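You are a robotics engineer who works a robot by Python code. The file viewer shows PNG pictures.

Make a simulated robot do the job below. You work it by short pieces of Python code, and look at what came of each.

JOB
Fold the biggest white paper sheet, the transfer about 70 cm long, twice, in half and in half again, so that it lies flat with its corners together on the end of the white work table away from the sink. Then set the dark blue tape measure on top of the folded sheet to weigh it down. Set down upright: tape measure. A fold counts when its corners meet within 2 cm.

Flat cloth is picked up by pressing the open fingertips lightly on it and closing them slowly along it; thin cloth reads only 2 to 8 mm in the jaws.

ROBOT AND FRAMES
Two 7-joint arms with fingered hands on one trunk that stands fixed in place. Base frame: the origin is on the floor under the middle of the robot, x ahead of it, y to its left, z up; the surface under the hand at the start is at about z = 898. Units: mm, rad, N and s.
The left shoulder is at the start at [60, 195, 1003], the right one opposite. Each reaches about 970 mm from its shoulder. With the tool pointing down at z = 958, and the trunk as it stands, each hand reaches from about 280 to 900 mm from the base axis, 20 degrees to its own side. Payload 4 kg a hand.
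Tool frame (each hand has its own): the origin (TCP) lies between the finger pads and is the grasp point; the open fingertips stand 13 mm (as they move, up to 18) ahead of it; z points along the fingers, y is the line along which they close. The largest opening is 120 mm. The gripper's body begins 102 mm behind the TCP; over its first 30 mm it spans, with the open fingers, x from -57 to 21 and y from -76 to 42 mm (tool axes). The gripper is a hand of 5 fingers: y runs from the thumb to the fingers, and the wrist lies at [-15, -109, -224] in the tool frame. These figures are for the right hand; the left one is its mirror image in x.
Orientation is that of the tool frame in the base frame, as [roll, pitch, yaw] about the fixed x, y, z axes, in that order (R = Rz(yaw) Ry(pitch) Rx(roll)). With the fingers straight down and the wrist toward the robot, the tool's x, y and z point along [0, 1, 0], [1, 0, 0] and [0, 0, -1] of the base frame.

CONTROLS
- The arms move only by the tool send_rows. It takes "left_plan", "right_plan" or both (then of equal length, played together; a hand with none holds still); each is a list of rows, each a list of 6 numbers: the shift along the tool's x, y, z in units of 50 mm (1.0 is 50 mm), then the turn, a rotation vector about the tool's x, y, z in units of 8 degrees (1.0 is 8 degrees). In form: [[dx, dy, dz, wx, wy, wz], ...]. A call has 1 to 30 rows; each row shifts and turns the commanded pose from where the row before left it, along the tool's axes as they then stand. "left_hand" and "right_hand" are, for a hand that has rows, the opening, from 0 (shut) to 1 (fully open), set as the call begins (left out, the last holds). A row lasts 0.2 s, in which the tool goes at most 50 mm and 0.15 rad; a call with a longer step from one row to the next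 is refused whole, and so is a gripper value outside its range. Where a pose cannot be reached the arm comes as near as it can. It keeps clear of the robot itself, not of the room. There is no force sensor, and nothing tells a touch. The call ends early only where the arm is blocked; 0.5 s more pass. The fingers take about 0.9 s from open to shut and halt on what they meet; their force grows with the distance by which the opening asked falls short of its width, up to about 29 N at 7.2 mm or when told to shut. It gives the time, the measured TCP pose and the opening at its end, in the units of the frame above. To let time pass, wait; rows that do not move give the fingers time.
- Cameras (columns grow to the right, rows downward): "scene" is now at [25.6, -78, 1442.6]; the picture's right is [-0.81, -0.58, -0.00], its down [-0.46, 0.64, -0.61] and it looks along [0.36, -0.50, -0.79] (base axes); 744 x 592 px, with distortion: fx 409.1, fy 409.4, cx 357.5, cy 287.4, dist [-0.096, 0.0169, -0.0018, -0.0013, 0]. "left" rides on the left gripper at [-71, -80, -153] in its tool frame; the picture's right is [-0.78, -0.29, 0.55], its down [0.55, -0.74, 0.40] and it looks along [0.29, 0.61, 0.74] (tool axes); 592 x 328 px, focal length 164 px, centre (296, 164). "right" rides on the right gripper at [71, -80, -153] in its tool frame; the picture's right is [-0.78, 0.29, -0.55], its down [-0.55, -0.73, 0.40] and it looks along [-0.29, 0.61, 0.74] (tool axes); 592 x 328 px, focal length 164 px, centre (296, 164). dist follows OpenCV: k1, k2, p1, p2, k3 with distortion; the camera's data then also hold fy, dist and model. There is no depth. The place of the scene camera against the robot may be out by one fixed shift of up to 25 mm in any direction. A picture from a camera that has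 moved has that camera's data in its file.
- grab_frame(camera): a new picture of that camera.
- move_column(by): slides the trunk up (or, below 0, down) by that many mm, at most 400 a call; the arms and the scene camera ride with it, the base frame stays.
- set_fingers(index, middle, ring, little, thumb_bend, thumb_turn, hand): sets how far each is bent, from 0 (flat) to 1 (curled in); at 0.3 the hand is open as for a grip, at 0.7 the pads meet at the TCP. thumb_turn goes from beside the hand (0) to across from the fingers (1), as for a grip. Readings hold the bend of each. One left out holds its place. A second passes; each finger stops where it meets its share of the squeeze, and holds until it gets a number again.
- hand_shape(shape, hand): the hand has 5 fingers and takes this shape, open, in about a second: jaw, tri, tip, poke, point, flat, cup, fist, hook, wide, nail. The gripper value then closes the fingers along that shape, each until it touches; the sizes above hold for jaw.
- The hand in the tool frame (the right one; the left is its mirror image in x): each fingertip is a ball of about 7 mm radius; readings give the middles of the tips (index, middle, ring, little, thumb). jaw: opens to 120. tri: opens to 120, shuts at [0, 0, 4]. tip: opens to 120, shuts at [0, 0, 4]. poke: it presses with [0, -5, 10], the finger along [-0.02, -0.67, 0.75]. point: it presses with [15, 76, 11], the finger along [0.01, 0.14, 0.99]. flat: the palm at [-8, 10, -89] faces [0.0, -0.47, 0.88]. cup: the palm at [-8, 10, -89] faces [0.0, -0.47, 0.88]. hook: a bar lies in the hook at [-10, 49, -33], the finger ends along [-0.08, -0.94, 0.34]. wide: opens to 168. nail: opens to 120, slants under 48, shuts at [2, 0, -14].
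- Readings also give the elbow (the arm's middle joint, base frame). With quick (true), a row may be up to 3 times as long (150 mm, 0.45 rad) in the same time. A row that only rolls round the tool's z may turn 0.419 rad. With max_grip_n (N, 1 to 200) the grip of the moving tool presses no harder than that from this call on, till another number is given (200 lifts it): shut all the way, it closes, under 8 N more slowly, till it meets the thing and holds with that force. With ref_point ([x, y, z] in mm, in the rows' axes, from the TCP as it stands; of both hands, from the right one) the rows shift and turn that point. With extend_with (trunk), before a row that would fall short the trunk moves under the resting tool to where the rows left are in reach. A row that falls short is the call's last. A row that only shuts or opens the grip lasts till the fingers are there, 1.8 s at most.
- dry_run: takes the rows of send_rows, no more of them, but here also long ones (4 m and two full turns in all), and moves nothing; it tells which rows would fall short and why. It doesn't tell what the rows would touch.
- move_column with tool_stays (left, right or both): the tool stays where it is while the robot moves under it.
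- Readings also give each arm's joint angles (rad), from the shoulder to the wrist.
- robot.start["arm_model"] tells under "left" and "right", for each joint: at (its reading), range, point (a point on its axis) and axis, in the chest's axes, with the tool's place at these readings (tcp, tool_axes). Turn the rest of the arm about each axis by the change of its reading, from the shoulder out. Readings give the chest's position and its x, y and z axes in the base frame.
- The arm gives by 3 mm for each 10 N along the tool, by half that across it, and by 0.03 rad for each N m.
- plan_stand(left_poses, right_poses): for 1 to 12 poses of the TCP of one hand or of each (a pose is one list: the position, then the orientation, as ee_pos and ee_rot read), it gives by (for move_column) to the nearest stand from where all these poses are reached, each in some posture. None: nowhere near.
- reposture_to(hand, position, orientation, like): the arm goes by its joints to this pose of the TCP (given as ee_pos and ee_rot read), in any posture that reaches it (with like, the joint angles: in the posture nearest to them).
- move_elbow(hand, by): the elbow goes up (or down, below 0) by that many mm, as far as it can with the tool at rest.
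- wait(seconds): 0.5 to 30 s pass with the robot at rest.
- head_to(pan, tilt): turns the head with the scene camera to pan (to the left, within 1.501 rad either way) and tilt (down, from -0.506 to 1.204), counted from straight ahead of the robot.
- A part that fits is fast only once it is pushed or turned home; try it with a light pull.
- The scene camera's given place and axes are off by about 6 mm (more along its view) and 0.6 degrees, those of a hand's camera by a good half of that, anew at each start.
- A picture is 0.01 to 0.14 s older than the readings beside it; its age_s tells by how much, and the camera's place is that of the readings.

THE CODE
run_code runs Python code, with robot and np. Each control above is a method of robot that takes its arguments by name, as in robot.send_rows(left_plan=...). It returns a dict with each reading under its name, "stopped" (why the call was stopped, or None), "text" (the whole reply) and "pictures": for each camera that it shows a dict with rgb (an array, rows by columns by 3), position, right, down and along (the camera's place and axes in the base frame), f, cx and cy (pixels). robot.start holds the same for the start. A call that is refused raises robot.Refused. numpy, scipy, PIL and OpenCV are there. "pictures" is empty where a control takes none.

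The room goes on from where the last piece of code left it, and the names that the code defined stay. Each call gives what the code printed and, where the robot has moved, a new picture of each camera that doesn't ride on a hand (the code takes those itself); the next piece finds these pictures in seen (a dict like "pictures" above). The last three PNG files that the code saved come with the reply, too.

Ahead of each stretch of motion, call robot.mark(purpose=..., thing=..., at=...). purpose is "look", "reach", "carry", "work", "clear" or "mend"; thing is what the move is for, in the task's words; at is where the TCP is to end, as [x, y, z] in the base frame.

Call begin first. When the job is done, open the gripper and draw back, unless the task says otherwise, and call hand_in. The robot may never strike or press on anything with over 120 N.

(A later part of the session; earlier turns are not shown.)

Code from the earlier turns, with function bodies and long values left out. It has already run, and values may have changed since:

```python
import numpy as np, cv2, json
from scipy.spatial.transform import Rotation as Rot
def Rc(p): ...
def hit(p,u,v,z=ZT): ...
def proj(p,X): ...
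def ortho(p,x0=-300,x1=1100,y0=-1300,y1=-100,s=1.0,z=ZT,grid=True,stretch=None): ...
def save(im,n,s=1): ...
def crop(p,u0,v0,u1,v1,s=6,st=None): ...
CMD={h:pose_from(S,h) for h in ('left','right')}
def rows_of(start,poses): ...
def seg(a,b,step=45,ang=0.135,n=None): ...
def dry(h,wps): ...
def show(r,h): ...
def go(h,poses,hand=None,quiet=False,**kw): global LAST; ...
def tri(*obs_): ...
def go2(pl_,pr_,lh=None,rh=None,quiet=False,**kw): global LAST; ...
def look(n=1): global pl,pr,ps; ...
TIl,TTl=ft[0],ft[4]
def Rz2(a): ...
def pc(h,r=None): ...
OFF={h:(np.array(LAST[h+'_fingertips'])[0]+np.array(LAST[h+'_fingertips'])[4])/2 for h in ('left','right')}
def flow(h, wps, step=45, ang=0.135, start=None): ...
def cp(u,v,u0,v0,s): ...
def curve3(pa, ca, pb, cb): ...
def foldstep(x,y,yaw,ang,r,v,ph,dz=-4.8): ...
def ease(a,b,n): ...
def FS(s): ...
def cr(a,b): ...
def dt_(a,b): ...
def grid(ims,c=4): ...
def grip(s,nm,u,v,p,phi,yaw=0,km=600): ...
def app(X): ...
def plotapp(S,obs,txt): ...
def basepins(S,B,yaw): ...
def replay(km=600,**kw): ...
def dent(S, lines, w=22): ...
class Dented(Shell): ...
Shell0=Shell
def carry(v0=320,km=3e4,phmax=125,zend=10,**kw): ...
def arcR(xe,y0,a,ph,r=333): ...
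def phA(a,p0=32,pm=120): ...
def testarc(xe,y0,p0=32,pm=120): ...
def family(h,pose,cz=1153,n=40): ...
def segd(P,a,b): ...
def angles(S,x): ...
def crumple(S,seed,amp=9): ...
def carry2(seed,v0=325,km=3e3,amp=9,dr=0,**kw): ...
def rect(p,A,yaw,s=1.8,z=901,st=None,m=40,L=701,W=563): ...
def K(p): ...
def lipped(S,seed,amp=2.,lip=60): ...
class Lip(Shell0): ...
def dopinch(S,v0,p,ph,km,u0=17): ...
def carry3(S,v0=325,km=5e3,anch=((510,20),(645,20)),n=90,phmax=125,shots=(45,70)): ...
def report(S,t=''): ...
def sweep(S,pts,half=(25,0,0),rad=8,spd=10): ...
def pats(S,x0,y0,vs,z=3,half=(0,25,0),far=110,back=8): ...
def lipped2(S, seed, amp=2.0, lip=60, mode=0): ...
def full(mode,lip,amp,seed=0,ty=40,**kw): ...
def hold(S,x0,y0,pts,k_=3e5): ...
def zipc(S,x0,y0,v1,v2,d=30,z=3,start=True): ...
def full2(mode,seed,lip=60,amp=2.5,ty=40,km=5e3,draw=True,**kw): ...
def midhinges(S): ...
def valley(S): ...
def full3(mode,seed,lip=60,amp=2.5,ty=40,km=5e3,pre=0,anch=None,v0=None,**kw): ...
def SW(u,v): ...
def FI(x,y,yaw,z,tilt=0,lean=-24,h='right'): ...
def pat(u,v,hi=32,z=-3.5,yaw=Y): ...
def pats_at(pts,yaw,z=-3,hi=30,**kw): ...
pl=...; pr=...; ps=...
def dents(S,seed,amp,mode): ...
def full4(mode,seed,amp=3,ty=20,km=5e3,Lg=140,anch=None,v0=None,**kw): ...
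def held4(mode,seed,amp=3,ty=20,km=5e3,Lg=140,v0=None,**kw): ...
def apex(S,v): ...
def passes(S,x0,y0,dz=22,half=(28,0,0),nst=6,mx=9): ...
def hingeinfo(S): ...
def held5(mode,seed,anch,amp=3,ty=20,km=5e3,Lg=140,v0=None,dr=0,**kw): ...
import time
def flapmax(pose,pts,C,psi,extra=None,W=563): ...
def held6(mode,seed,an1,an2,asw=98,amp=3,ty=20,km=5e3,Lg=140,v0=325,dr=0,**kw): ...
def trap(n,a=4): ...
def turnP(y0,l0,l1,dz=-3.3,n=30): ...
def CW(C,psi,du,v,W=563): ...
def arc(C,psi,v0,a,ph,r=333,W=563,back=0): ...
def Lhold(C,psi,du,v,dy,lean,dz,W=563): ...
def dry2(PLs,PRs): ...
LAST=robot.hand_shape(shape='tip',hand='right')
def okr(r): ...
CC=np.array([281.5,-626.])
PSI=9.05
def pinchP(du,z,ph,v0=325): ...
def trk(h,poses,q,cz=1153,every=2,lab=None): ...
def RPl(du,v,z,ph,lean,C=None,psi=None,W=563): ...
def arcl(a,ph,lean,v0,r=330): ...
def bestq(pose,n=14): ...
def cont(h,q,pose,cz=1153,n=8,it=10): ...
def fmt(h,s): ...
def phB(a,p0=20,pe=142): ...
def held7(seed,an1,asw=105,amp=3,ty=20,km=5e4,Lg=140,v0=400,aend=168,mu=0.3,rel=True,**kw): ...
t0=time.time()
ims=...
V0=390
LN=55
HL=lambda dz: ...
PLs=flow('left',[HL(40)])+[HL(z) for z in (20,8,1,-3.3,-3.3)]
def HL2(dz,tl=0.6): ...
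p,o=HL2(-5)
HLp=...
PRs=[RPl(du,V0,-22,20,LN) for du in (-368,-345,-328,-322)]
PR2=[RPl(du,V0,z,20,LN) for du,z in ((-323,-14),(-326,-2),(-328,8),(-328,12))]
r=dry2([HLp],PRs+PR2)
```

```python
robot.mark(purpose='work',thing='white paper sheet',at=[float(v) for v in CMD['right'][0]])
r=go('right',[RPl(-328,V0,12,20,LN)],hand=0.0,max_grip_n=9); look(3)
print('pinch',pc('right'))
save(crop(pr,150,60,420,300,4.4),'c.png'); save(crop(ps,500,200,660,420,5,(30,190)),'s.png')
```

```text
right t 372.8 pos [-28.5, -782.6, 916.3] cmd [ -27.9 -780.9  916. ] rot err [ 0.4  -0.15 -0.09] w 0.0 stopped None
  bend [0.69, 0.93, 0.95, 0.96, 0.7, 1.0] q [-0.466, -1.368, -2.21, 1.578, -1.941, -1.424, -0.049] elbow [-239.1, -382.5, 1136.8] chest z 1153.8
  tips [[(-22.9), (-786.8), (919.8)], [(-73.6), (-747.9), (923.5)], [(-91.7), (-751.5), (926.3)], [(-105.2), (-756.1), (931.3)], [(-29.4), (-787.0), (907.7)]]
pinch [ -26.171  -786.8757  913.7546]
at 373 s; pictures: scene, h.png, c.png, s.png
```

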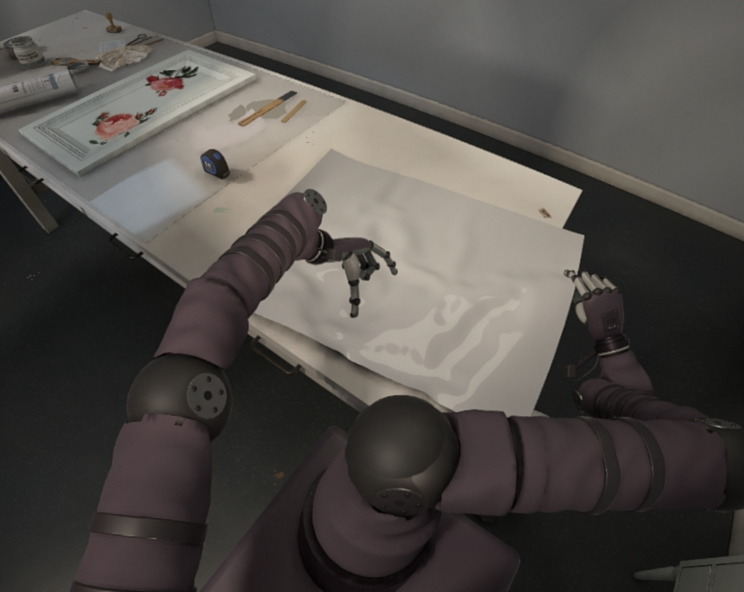

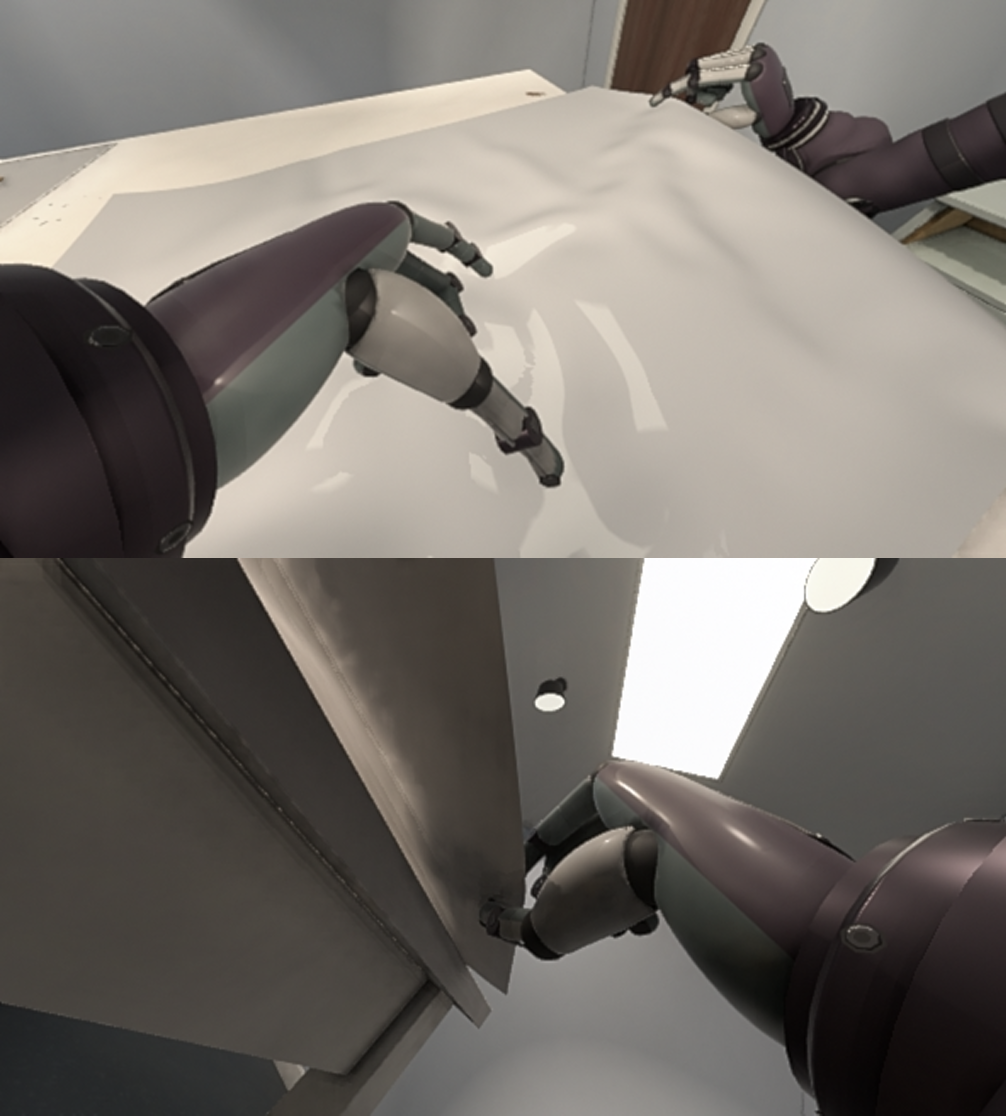

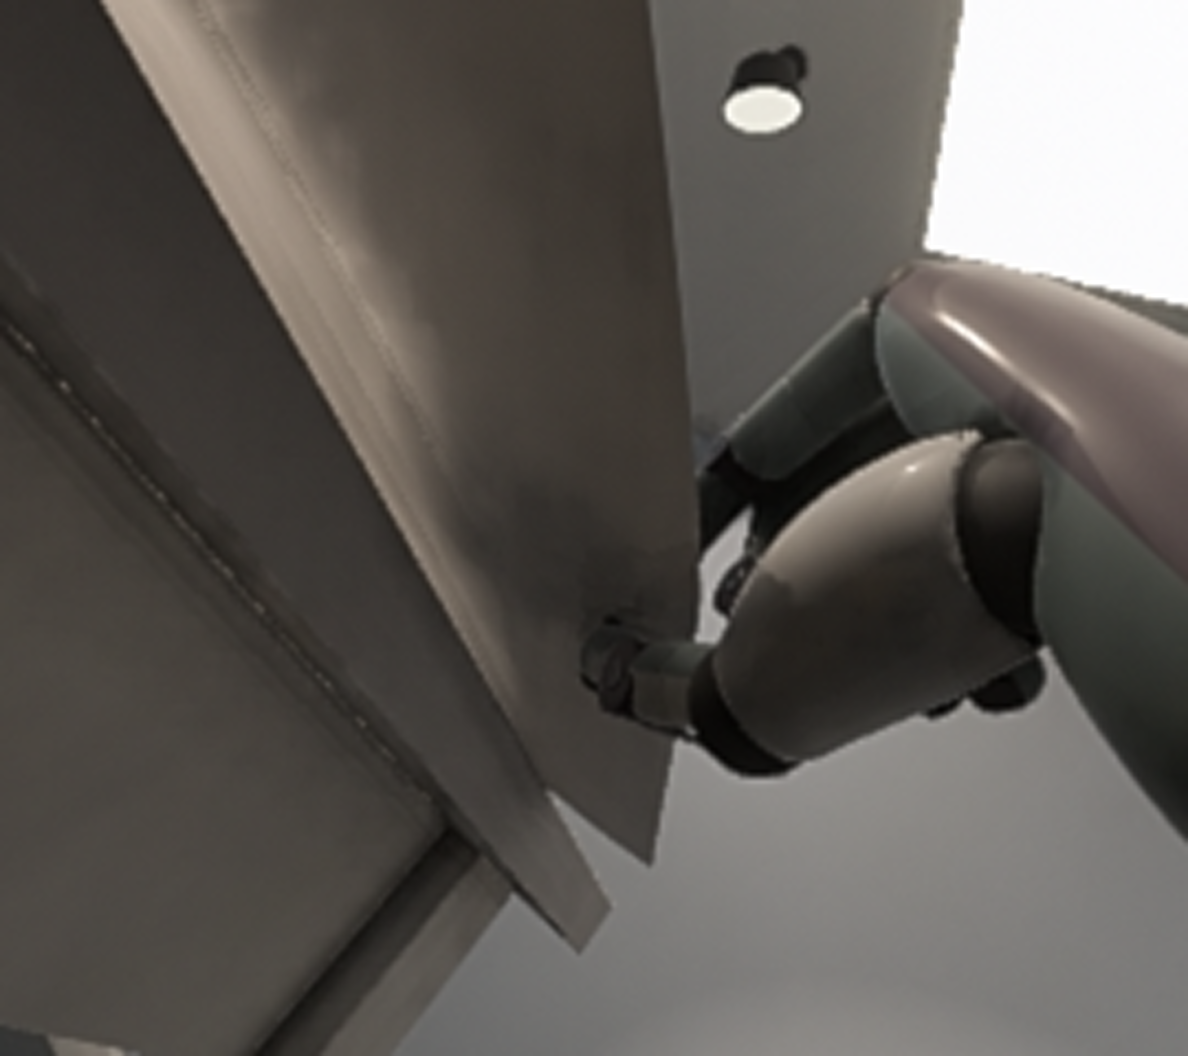

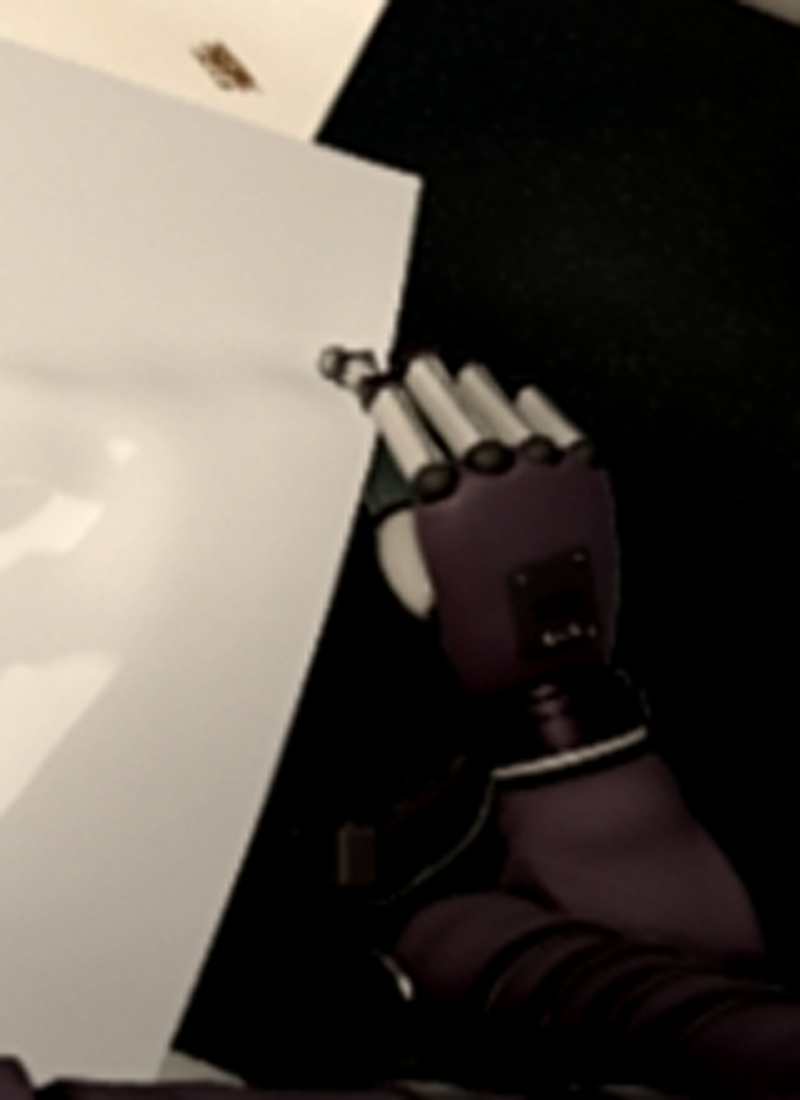

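```python
fl=tri((ps,cp(422,179,500,200,5)),(pr,cp(652,866,150,60,4.4)),(pl,(592/1.7,86.5/1.7))); print('far-left',fl)
save(np.hstack([crop(ps,315,135,355,175,12,(60,190)),crop(pl,48,95,88,135,12,(150,250))]),'c.png')
se=[cp(*e,500,200,5) for e in [(408,270),(396,350),(375,450),(345,540),(300,690),(240,860),(175,1040)]]
re_=[cp(*e,150,60,4.4) for e in [(648,0),(670,200),(695,440),(700,600),(675,740),(652,866)]]
E=curve3(ps,se,pr,re_); print(np.c_[E,(E[:,:2]-CC)@Rz2(PSI)].round(1))
print((pc('right')[:2]-CC)@Rz2(PSI))
```

```text
far-left (array([ -24.5, -950.9,  899.8]), [[-0.9, -0.0], [-0.5, 1.3], [0.6, -1.1]])
[[ -38.9 -895.1  893.3    0.1 -358.8 -215.3]
 [ -49.  -842.1  893.     0.  -360.3 -161.5]
 [ -56.5 -762.9  908.5    0.1 -355.3  -82.1]
 [ -59.7 -703.4  913.9    0.1 -349.2  -22.8]
 [ -70.5 -637.8  895.2   12.  -349.4   43.7]
 [  20.1 -119.3 1517.8 2713.8 -178.5  541.6]
 [  19.  -113.5 1514.3 3131.3 -178.7  547.4]]
[-329.1461 -110.4776]
at 373 s; pictures: c.png
```

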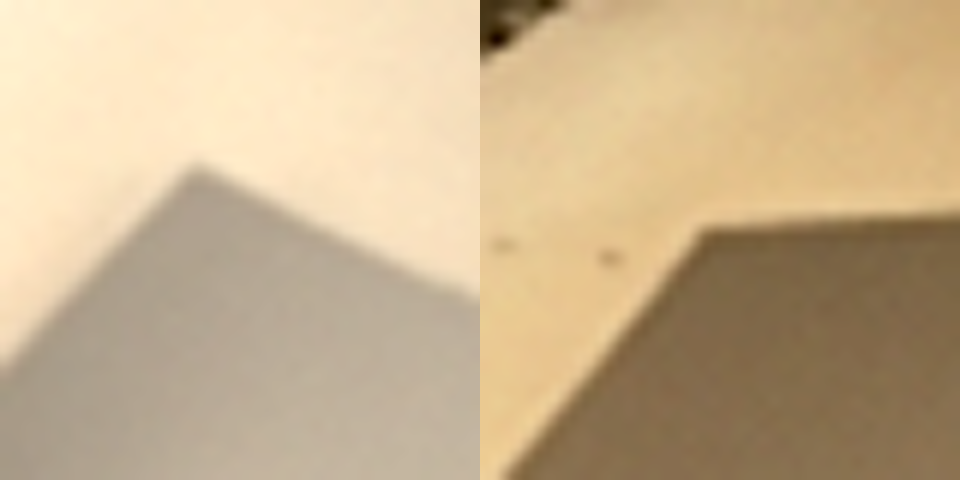

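```python
fr=tri((ps,cp(197,160,315,135,12)),(pl,cp(703-480,229,48,95,12))); print('far-right',fr)
for X in (fl[0],fr[0]): print((X[:2]-CC)@Rz2(PSI))
print([((hit(ps,*cp(*e,500,200,5),z=z)[:2]-CC)@Rz2(PSI)).round(1).tolist() for e,z in [((422,179),900),((396,350),912),((375,450),918),((300,690),905),((240,860),895),((175,1040),885)]])
print('index in ps',proj(ps,[-22.9,-786.8,919.8]),cp(335,363,500,200,5),' left tips',proj(ps,[[286.9,-578.3,905.8],[292.4,-440,907.3]]))
save(crop(ps,330,240,420,330,10),'c.png')
```

```text
far-right (array([ 666.1, -844.5,  915.6]), [[-0.6, 0.0], [1.0, -0.4]])
[-353.2963 -272.7228]
[ 345.443  -276.2762]
[[-355.4, -273.5], [-354.9, -140.9], [-352.6, -72.7], [-346.8, 51.4], [-341.8, 129.5], [-337.2, 205.5]]
index in ps [[565.3458 272.0826]] [566.6 272.2]  left tips [[393.5978 271.0358]
 [353.7972 312.8583]]
at 373 s; pictures: c.png
```

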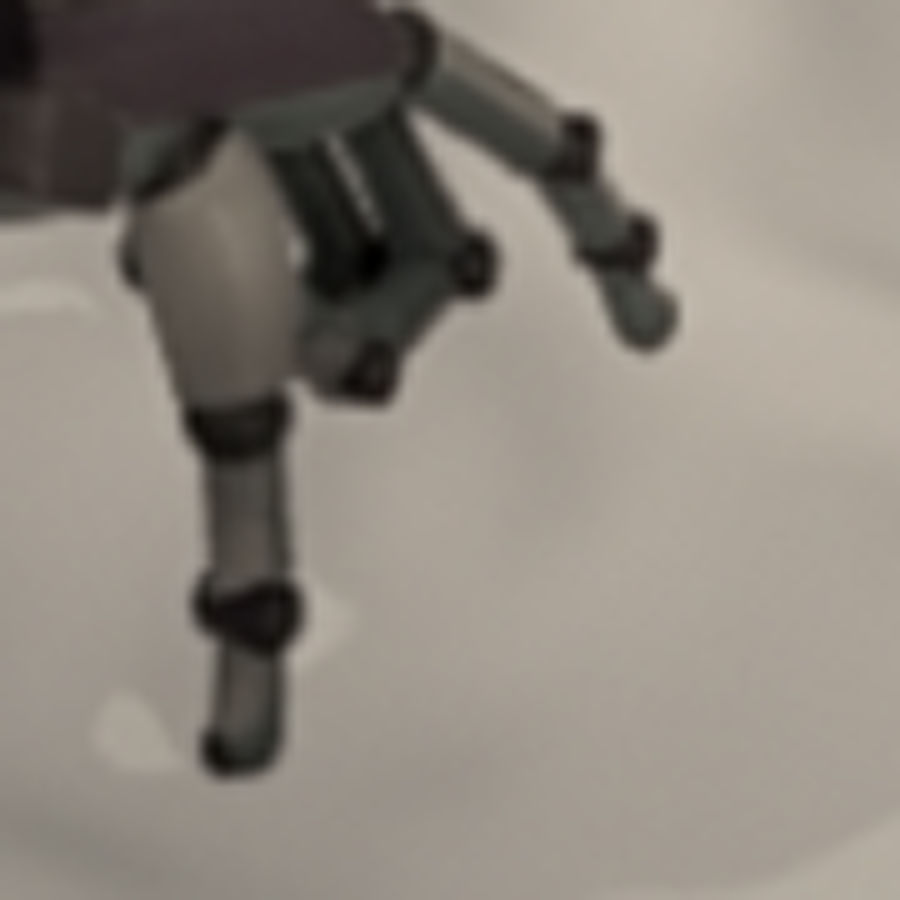

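```python
CC=CC+Rz2(PSI)@[-3,7]; PSI=8.85
t_=np.array(LAST['right_fingertips']); OFF['right']=(t_[0]+t_[4])/2; print(OFF['right'])
def loc(X): d=(np.array(X)[:2]-CC)@Rz2(PSI); return np.array([d[0],281.5-d[1],X[2]-899])
l0=loc(pc('right')); print(l0,np.hypot(l0[0],l0[2]))
V0=398.; RR=326.
def arcs(a0,a1,n,rr=None,acc=3): return [arcl(a,phB(a),LN,V0,rr or RR) for a in a0+(a1-a0)*trap(n,acc)]
P=arcs(2.6,55,13)
r=dry('right',P[1::2]+[arcl(a,phB(a),LN,V0,RR) for a in range(60,106,5)])
print(np.abs(np.array(rows_of(CMD['right'],P))).max(0),rows_of(CMD['right'],P)[0])
if okr(r):
    robot.mark(purpose='work',thing='white paper sheet',at=[float(v) for v in P[-1][0]])
    go('right',P); look(3); l0=loc(pc('right')); print(l0,np.hypot(l0[0],l0[2])); show(LAST,'left')
```

```text
[-0.65 -1.8   5.15]
[-325.7341  400.1153   14.7546] 326.0680804293366
every row is in reach
right fingertips at the last pose, as now bent (base frame): [[386.0, -722.0, 1212.0], [374.0, -666.0, 1263.0], [376.0, -668.0, 1280.0], [378.0, -671.0, 1295.0], [373.0, -724.0, 1215.0]]
[0.08   0.5758 0.056  0.289  0.0235 0.4127] [-0.040903420735202464, 0.1282625118836549, -0.0408112179149538, 0.007004162489831069, -0.023492315519648, 0.004904367374225216]
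right t 378.3 pos [109.8, -761.1, 1169.7] cmd [ 110.1 -758.9 1169.1] rot err [0.54 0.03 0.03] w 0.0 stopped None
  bend [0.7, 1.0, 1.0, 1.0, 0.7, 1.0] q [0.19, -0.442, -1.487, 2.203, -1.545, -1.028, -0.222] elbow [-92.6, -314.7, 1451.0] chest z 1152.8
  tips [[(116.5), (-765.1), (1169.5)], [(73.4), (-712.7), (1207.1)], [(63.5), (-717.8), (1221.9)], [(55.0), (-721.2), (1233.1)], [(104.0), (-766.2), (1163.9)]]
[-187.6831  400.1411  267.6708] 326.91372712265127
left t 378.3 pos [290.9, -511.2, 907.8] cmd [ 290.9 -510.3  903.3] rot err [-0.48  0.35  0.28] w 113.8 stopped None
  bend [0.3, 0.93, 0.95, 0.96, 0.15, 0.97] q [-0.915, 1.648, 0.471, 0.576, 0.152, 0.923, -0.539] elbow [258.0, -95.8, 1196.5] chest z 1152.8
  tips [[(286.5), (-578.4), (905.7)], [(327.2), (-503.8), (951.5)], [(346.5), (-500.4), (950.9)], [(361.1), (-502.2), (949.9)], [(293.2), (-441.3), (906.8)]]
at 379 s; pictures: scene, h.png
```

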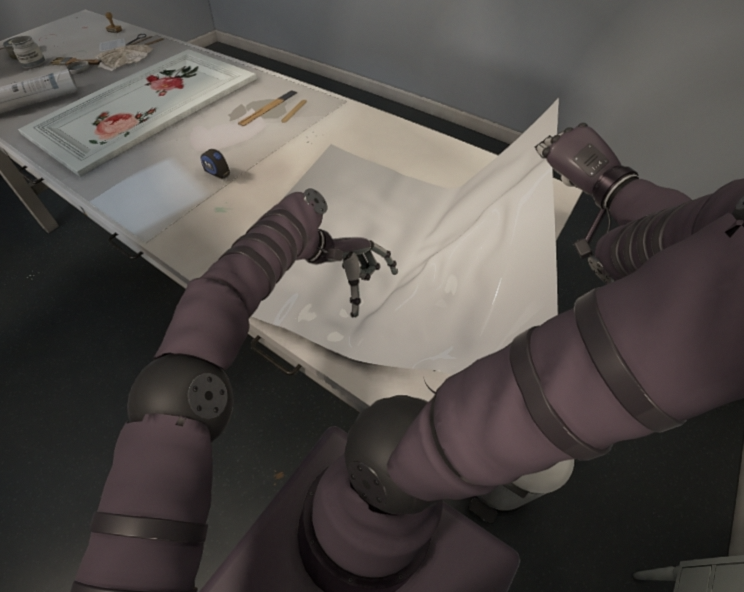

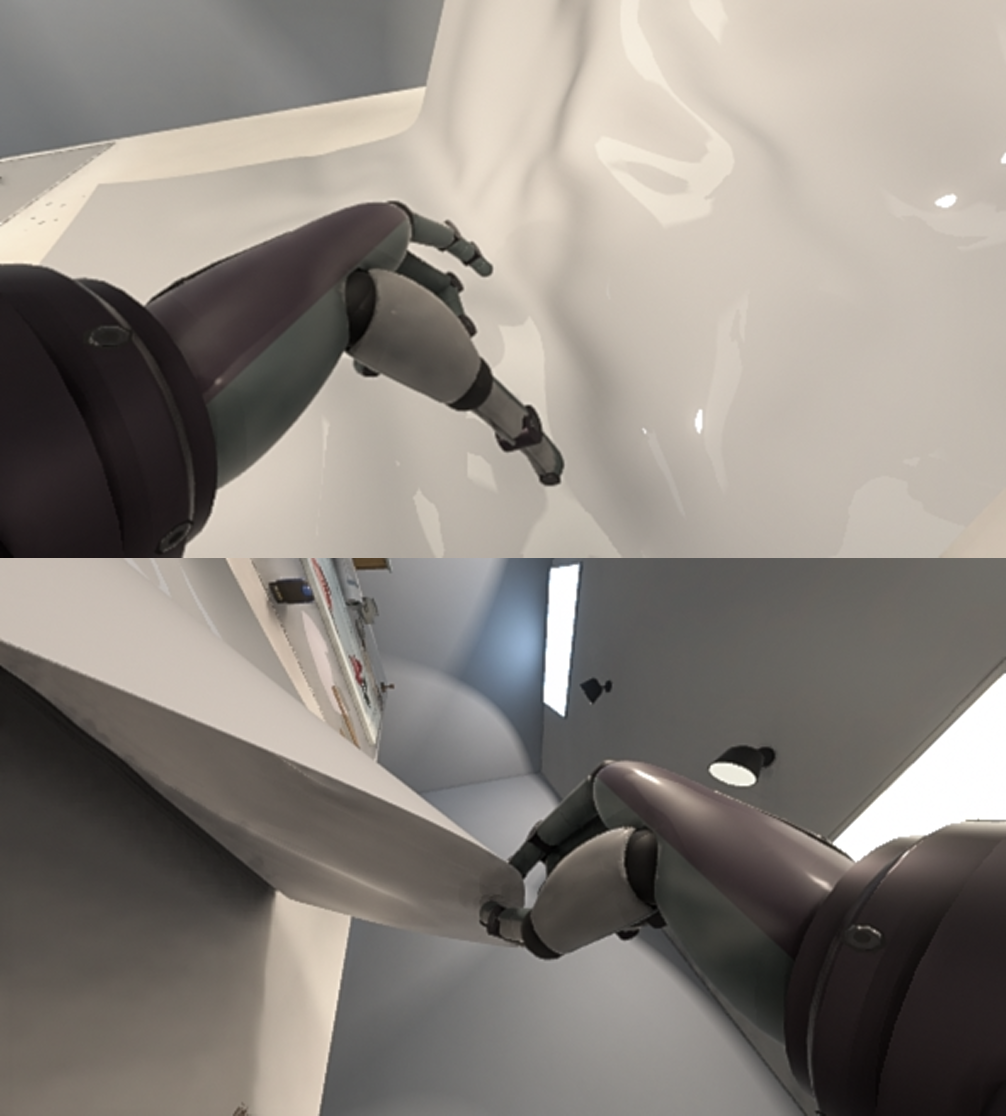

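```python
save(crop(ps,230,80,600,420,3.3,(70,200)),'s.png')
save(crop(pl,130,0,592,328,2.6,(130,245)),'l.png')
save(crop(pr,0,0,360,328,3.3),'c.png')
print(ps['position'],pl['position'],pr['position'])
```

```text
[  31.0649  -73.9802 1582.4278] [ 312.5965 -423.37   1071.3072] [   1.9691 -608.7707 1153.0413]
at 379 s; pictures: s.png, l.png, c.png
```

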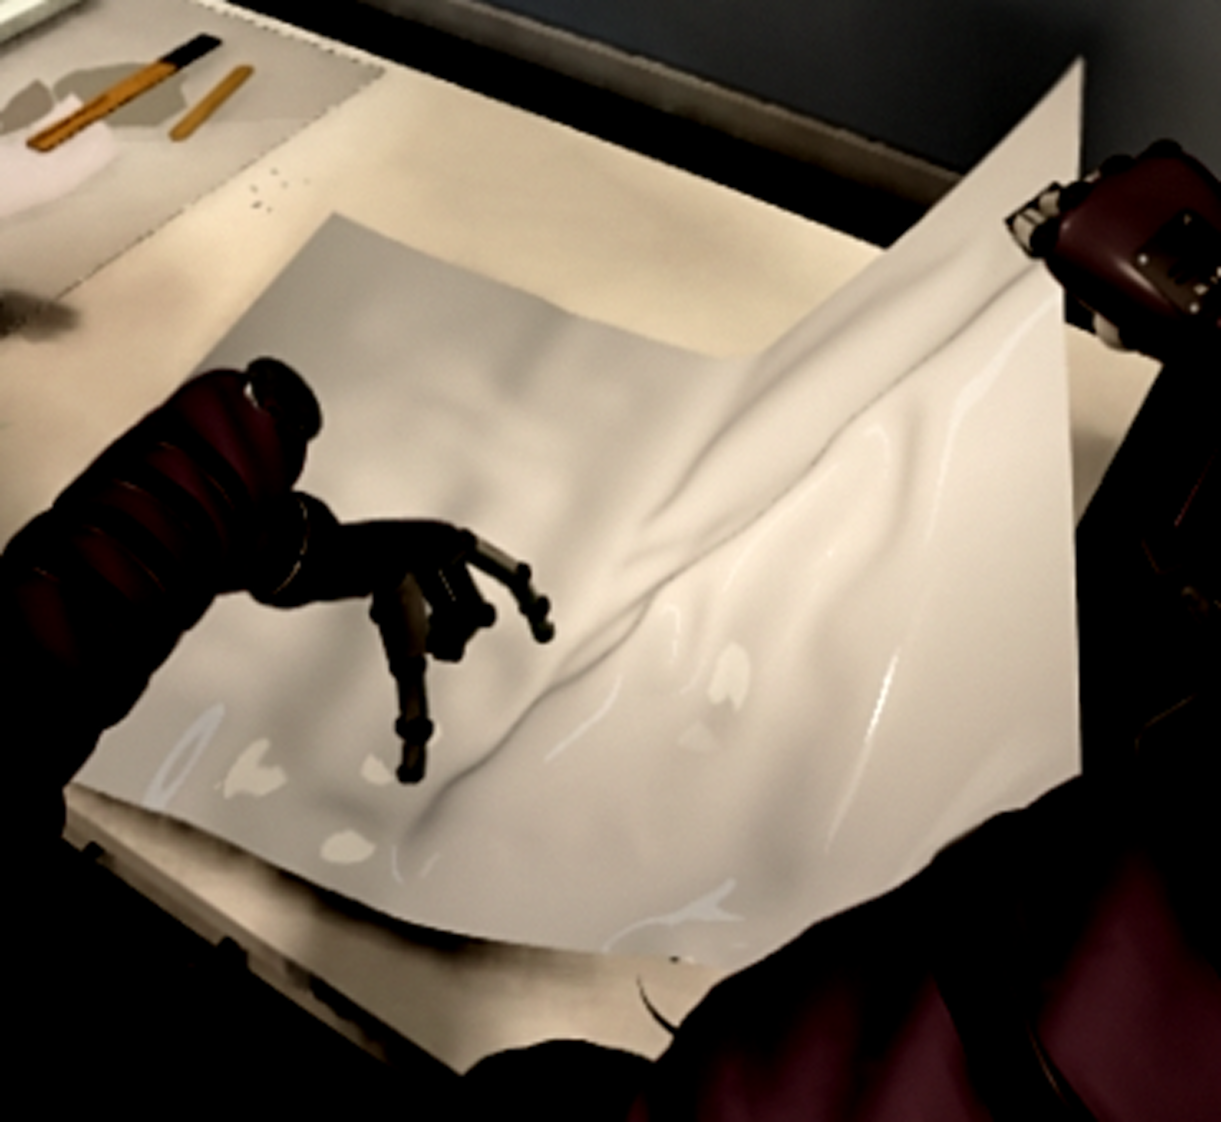

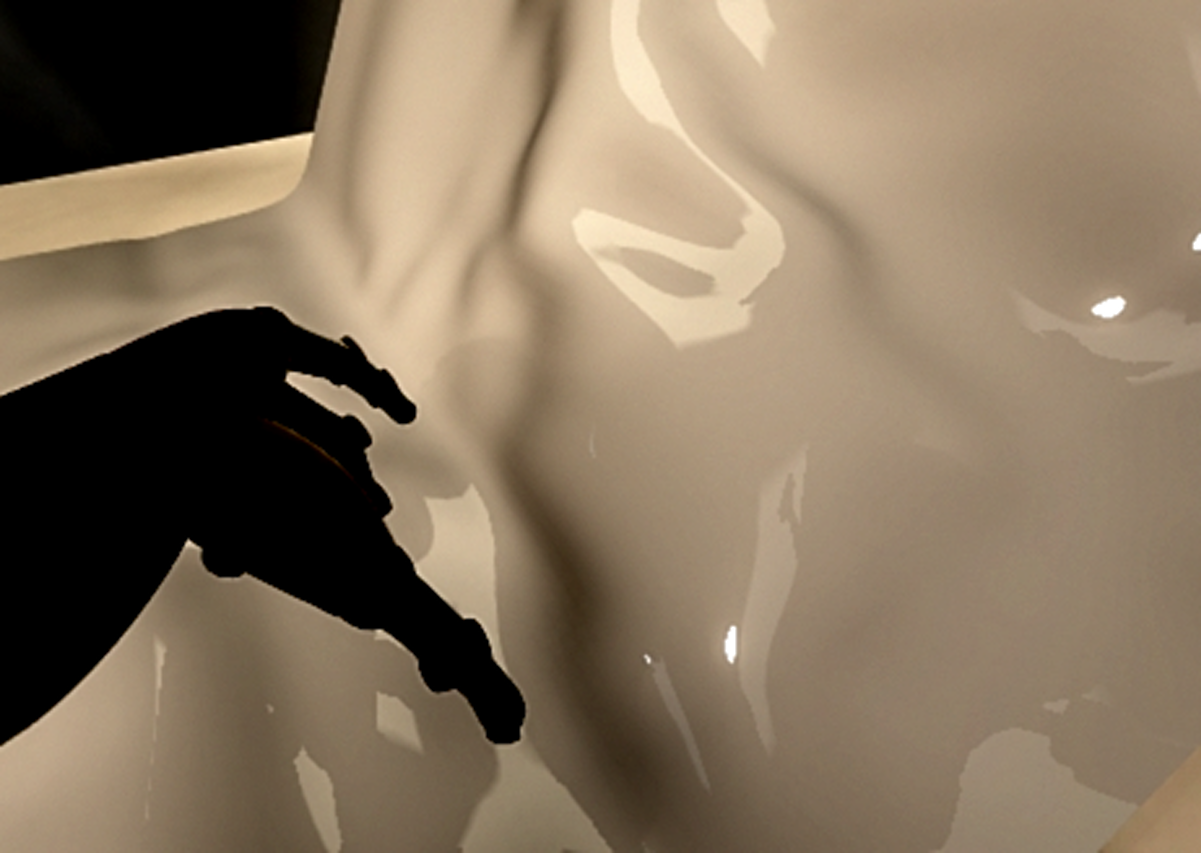

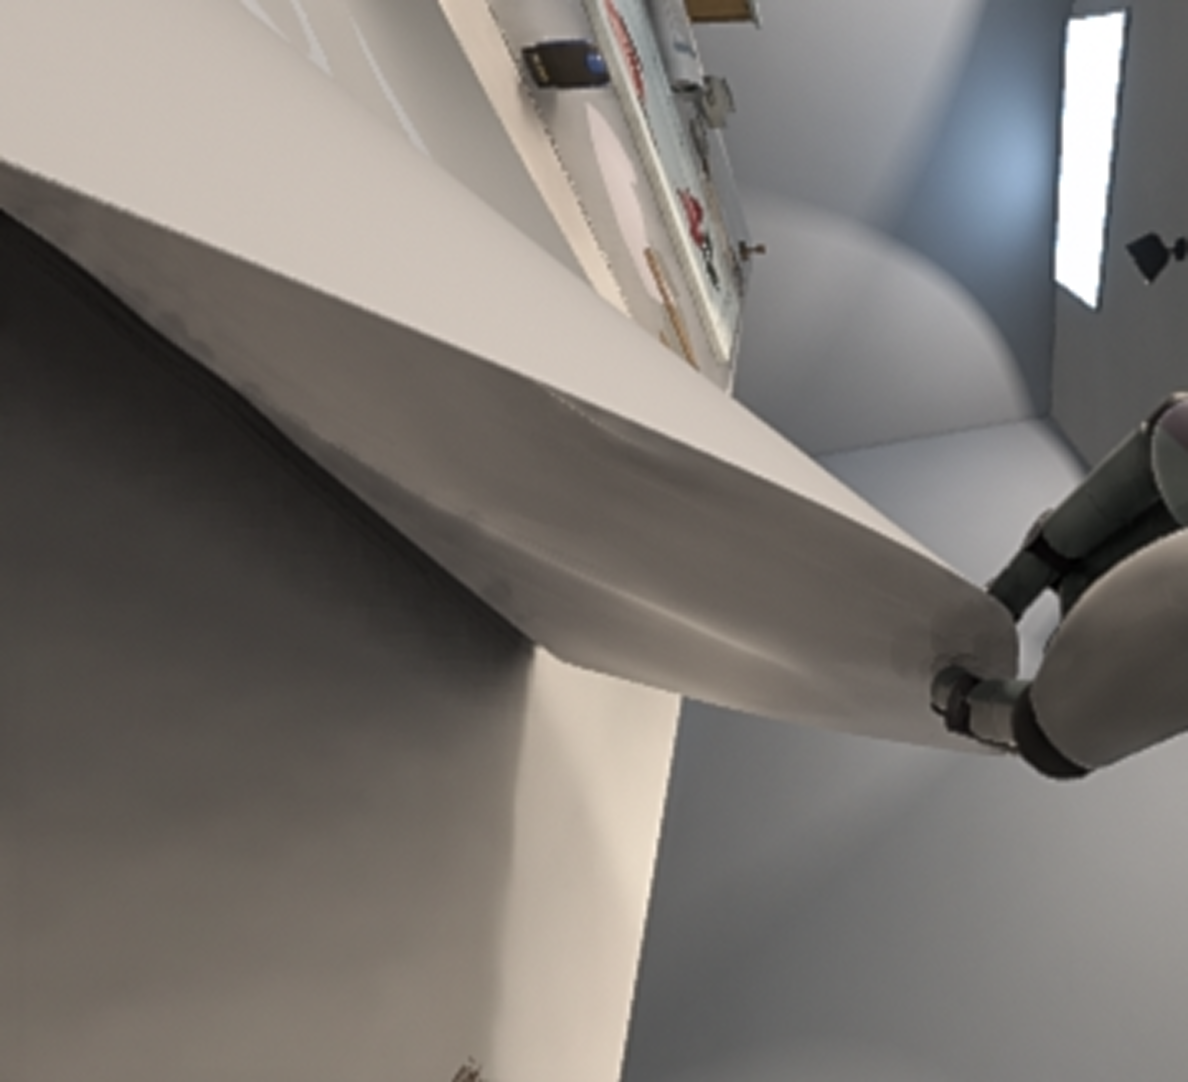

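```python
se=[cp(*e,230,80,3.3) for e in [(1062,310),(1066,380),(1072,460),(1076,540),(1078,620),(1080,700),(1082,770)]]
re_=[cp(*e,0,0,3.3) for e in [(1015,630),(985,597),(880,540),(700,455),(520,380),(300,285),(0,158)]]
E=curve3(ps,se,pr,re_); print(np.c_[E,[loc(e) for e in E]].round(1))
print('far corner',)
sf=[cp(*e,230,80,3.3) for e in [(1080,57),(990,150),(890,250),(820,305),(750,355),(700,352),(580,315),(450,262)]]
lf=[cp(*e,130,0,2.6) for e in [(342,0),(315,130),(303,180),(285,203),(240,220),(150,240),(0,260)]]
rf=[cp(*e,0,0,3.3) for e in [(1005,755),(900,738),(780,715),(680,694),(570,662),(537,648)]]
E=curve3(ps,sf[2:],pl,lf); print(np.c_[E,[loc(e) for e in E]].round(1))
E=curve3(ps,sf[:5],pr,rf); print(np.c_[E,[loc(e) for e in E]].round(1))
for e in [(70,783),(200,828),(330,890),(430,930),(520,948),(620,955),(720,968)]: print(loc(hit(ps,*cp(*e,230,80,3.3),z=905)).round())
im=ps['rgb'].copy(); im=cv2.resize(im,None,fx=1.6,fy=1.6,interpolation=cv2.INTER_CUBIC)
def ideal(a,L=350.5):
    a=np.radians(a); f=lambda s,v: np.r_[CW(CC,PSI,-s*np.cos(a),v),899+s*np.sin(a)]; b=lambda s,v: np.r_[CW(CC,PSI,s,v),899]
    return [[f(0,0),f(L,0),f(L,563),f(0,563),f(0,0)],[b(0,0),b(L,0),b(L,563),b(0,563)]]
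def over(p,polys,s=1.6,col=(255,0,0)):
    im=cv2.resize(p['rgb'],None,fx=s,fy=s,interpolation=cv2.INTER_CUBIC)
    for pl_ in polys:
        X=np.vstack([np.linspace(a,b,30) for a,b in zip(pl_[:-1],pl_[1:])]); uv=(proj(p,X)+0.5)*s-0.5
        for u in uv:
            if abs(u).max()<3000: cv2.circle(im,(int(round(u[0])),int(round(u[1]))),1,col,-1)
    return im
save(over(ps,ideal(55)),'s.png')
```

```text
[[   84.5  -708.7  1176.2     0.1  -204.3   339.9   277.2]
 [   66.2  -675.2  1162.8     0.2  -217.2   304.    263.8]
 [   45.5  -640.5  1147.2     0.6  -232.4   266.5   248.2]
 [   26.2  -609.8  1129.7    29.6  -246.7   233.2   230.7]
 [  -15.5 -1098.5   630.2   444.8  -363.1   709.7  -268.8]
 [  -52.7 -1051.1   584.    643.5  -392.6   657.1  -315. ]
 [  -85.5 -1007.4   546.2  1049.2  -418.3   608.9  -352.8]]
far corner
[[  241.   -985.6   991.5     0.    -92.3   637.6    92.5]
 [  313.9 -1103.1   836.7     0.    -38.4   764.9   -62.3]
 [  301.4  -902.3   915.1     0.    -19.8   564.6    16.1]
 [  344.7  -908.9   892.6     0.     22.    577.7    -6.4]
 [  446.3  -890.2   893.5     0.2   125.3   574.9    -5.5]
 [  561.2  -868.    908.7     0.4   242.2   570.7     9.7]]
[[ 152.7 -927.9 1198.7    1.8 -170.7  566.9  299.7]
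 [ 183.1 -917.1 1129.7    0.2 -139.   561.   230.7]
 [ 222.8 -906.5 1042.7    0.1  -98.1  556.6  143.7]
 [ 259.9 -906.7  979.     0.   -61.5  562.5   80. ]
 [ 302.  -904.2  913.6    0.   -19.5  566.5   14.6]]
[220.   6.   6.]
[134.  15.   6.]
[46. 14.  6.]
[-15.  17.   6.]
[-65.  30.   6.]
[-116.   51.    6.]
[-168.   68.    6.]
at 379 s; pictures: s.png
```

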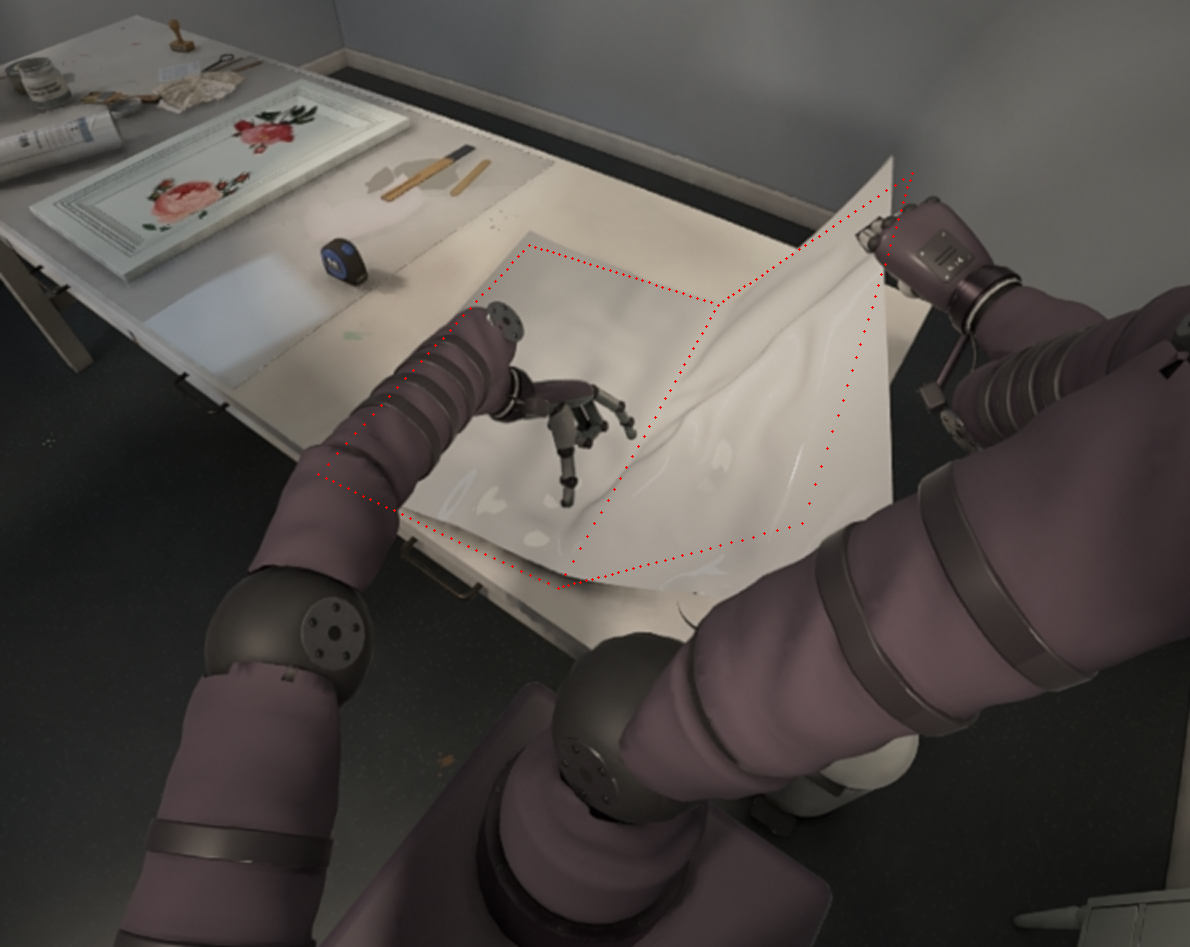

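```python
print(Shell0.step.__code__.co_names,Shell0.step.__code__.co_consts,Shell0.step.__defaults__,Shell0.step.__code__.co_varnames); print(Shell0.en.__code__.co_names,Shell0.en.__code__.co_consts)
def lift(Lg,ty,seed=3,amp=2,diag=0,aend=55,v0=398,n=22,mu=0.3,dr=0,**kw):
    S=Shell0(A=(50,-310),Lg=Lg,ty=ty,mu=mu,diag=diag,**kw); L=S.L; x0,y0=S.x[0,:2]; S.kc*=5
    for i,(u,v) in enumerate(((16,241),(43,106))): S.pin('a%d'%i,L/2+u,v,k=3e5)
    dents(S,seed,amp,3); R=326+dr; p0=S.at(24.5,v0)-[x0+24.5,y0-v0,0]; S.o=np.array([x0+L/2,y0,0])
    for k in range(1,n+6):
        a=np.radians(aend)*min(k,n)/n; dopinch(S,v0,np.array([x0+L/2-R*np.cos(a),y0-v0,R*np.sin(a)])+p0*max(0,1-k/12),phB(np.degrees(a)),5e4,u0=24.5); S.step()
    return S
def lo(S,u,v): return ((S.at(u,v)-S.o)*[1,-1,1]).round().astype(int).tolist()
t0=time.time(); ims=[]
for Lg,ty,dg in ((140,20,0),(140,6,0),(100,20,0),(100,10,0),(75,20,0),(75,40,0),(100,20,1),(100,10,1)):
    S=lift(Lg,ty,diag=dg); print(Lg,ty,dg,'edge260',lo(S,0,260),'near',lo(S,0,0),'far',lo(S,0,563),'T',np.linalg.norm(S.pf['R']).round(1)); ims.append(S.draw(str((Lg,ty,dg))))
print(time.time()-t0); save(grid(ims,4),'m.png')
```

```text
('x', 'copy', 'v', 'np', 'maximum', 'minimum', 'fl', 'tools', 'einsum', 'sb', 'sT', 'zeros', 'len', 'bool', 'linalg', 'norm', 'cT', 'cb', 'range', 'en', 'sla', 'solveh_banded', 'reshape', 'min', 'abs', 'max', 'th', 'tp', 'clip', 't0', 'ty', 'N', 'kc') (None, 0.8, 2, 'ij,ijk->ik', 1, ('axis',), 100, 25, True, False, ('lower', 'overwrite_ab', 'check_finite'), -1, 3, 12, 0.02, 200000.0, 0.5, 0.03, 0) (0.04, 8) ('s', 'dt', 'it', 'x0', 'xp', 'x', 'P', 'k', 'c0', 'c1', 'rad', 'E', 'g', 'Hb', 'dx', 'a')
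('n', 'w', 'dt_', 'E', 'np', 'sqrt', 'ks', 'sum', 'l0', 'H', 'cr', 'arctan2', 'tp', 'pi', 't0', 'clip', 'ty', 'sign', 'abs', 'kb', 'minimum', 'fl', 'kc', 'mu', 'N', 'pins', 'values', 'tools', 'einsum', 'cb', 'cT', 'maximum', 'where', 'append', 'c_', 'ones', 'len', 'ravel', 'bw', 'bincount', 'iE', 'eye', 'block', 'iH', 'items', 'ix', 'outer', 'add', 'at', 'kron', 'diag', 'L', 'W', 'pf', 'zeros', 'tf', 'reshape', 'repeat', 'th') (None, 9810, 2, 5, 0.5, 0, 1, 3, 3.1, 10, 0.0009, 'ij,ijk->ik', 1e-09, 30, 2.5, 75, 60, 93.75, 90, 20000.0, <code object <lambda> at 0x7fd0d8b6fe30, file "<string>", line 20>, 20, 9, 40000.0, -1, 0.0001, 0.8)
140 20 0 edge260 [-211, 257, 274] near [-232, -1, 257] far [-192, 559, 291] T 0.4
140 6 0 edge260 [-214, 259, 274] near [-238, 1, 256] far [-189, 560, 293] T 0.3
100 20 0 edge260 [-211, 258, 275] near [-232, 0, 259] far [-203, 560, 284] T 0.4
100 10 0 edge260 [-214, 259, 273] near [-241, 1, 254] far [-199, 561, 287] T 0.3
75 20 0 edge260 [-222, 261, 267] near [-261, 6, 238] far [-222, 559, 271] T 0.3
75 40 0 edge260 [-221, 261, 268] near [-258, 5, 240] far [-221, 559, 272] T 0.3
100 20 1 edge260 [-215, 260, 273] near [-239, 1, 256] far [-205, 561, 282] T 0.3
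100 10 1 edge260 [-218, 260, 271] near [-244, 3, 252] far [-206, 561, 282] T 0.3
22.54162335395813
at 379 s; pictures: m.png
```

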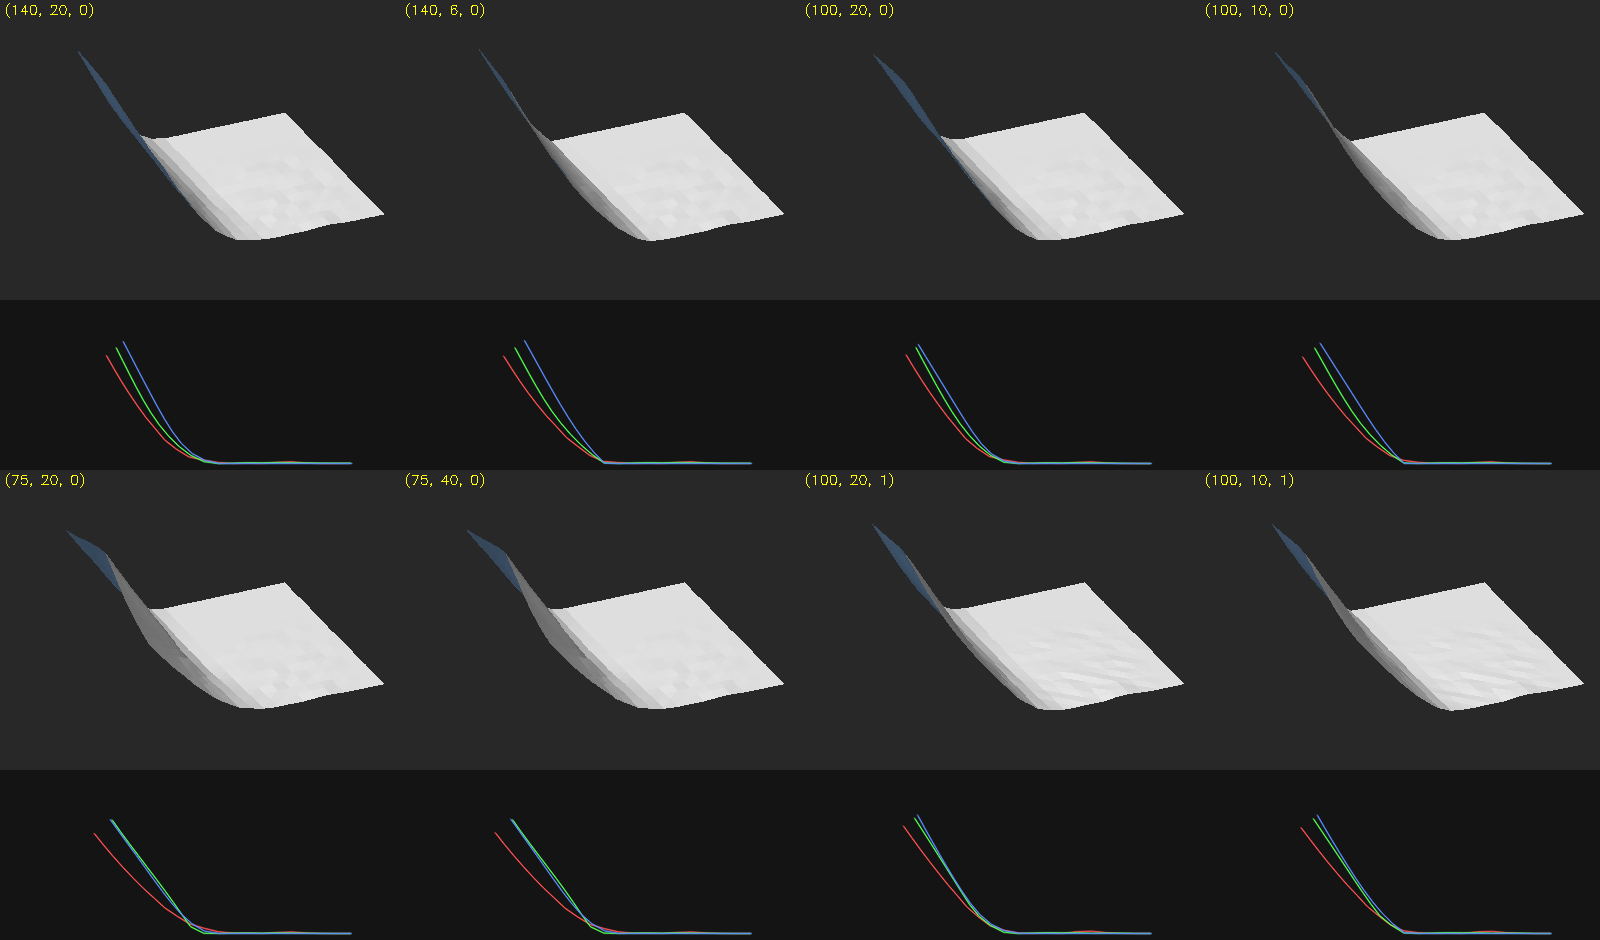

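```python
sr=[cp(*e,230,80,3.3) for e in [(425,820),(450,780),(490,752),(520,715),(560,680),(600,655),(640,615),(660,585),(720,540),(760,510),(800,475),(830,440)]]
lr=[cp(*e,130,0,2.6) for e in [(670,850),(640,760),(590,620),(560,545),(505,460),(545,400),(545,310),(510,235),(525,165),(548,100),(560,0)]]
E=curve3(ps,sr,pl,lr); print(np.c_[[loc(e) for e in E],E[:,3]].round(1))
sw=[cp(*e,230,80,3.3) for e in [(650,520),(690,470),(740,415),(800,365)]]
E=curve3(ps,sw,pl,[cp(*e,130,0,2.6) for e in [(365,280),(350,200),(350,120),(375,0)]]); print(np.c_[[loc(e) for e in E],E[:,3]].round(1))
look(6)
def shade(p,u0,v0,u1,v1,s,sig=25,gain=7):
    g=crop(p,u0,v0,u1,v1,s).astype(np.float32).mean(2); m=(g>95).astype(np.float32)
    b=cv2.GaussianBlur(g*m,(0,0),sig*s)/np.maximum(cv2.GaussianBlur(m,(0,0),sig*s),1e-3)
    return np.repeat(np.clip((g-b)*gain+128,0,255).astype(np.uint8)[...,None],3,2)
save(shade(ps,290,150,570,400,4.3),'s.png')
save(shade(pl,200,0,592,328,3,gain=5),'l.png')
```

```text
[[  17.5   76.3   12.7    0.3]
 [  13.3   99.9   25.9    0.3]
 [   2.   131.3   21.5    0.1]
 [  -2.5  164.8   20.7    0.3]
 [ -19.7  179.9   48.3    0.1]
 [ -35.4  202.1   56.4    0.2]
 [ -47.5  232.7   67.6    0.1]
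 [ -51.3  253.5   75.8    0.1]
 [ -76.1  275.2  106.9    0.1]
 [ -92.1  289.6  126.6    0.2]
 [-106.5  307.1  146.2    0.2]
 [-114.3  339.3  150.6   12.5]]
[[-11.4 369.4   7.    1.3]
 [-22.5 414.7  21.5   0. ]
 [-39.5 464.6  40.9   0.1]
 [-63.8 524.5  52.5   0. ]]
at 381 s; pictures: h.png, s.png, l.png
```

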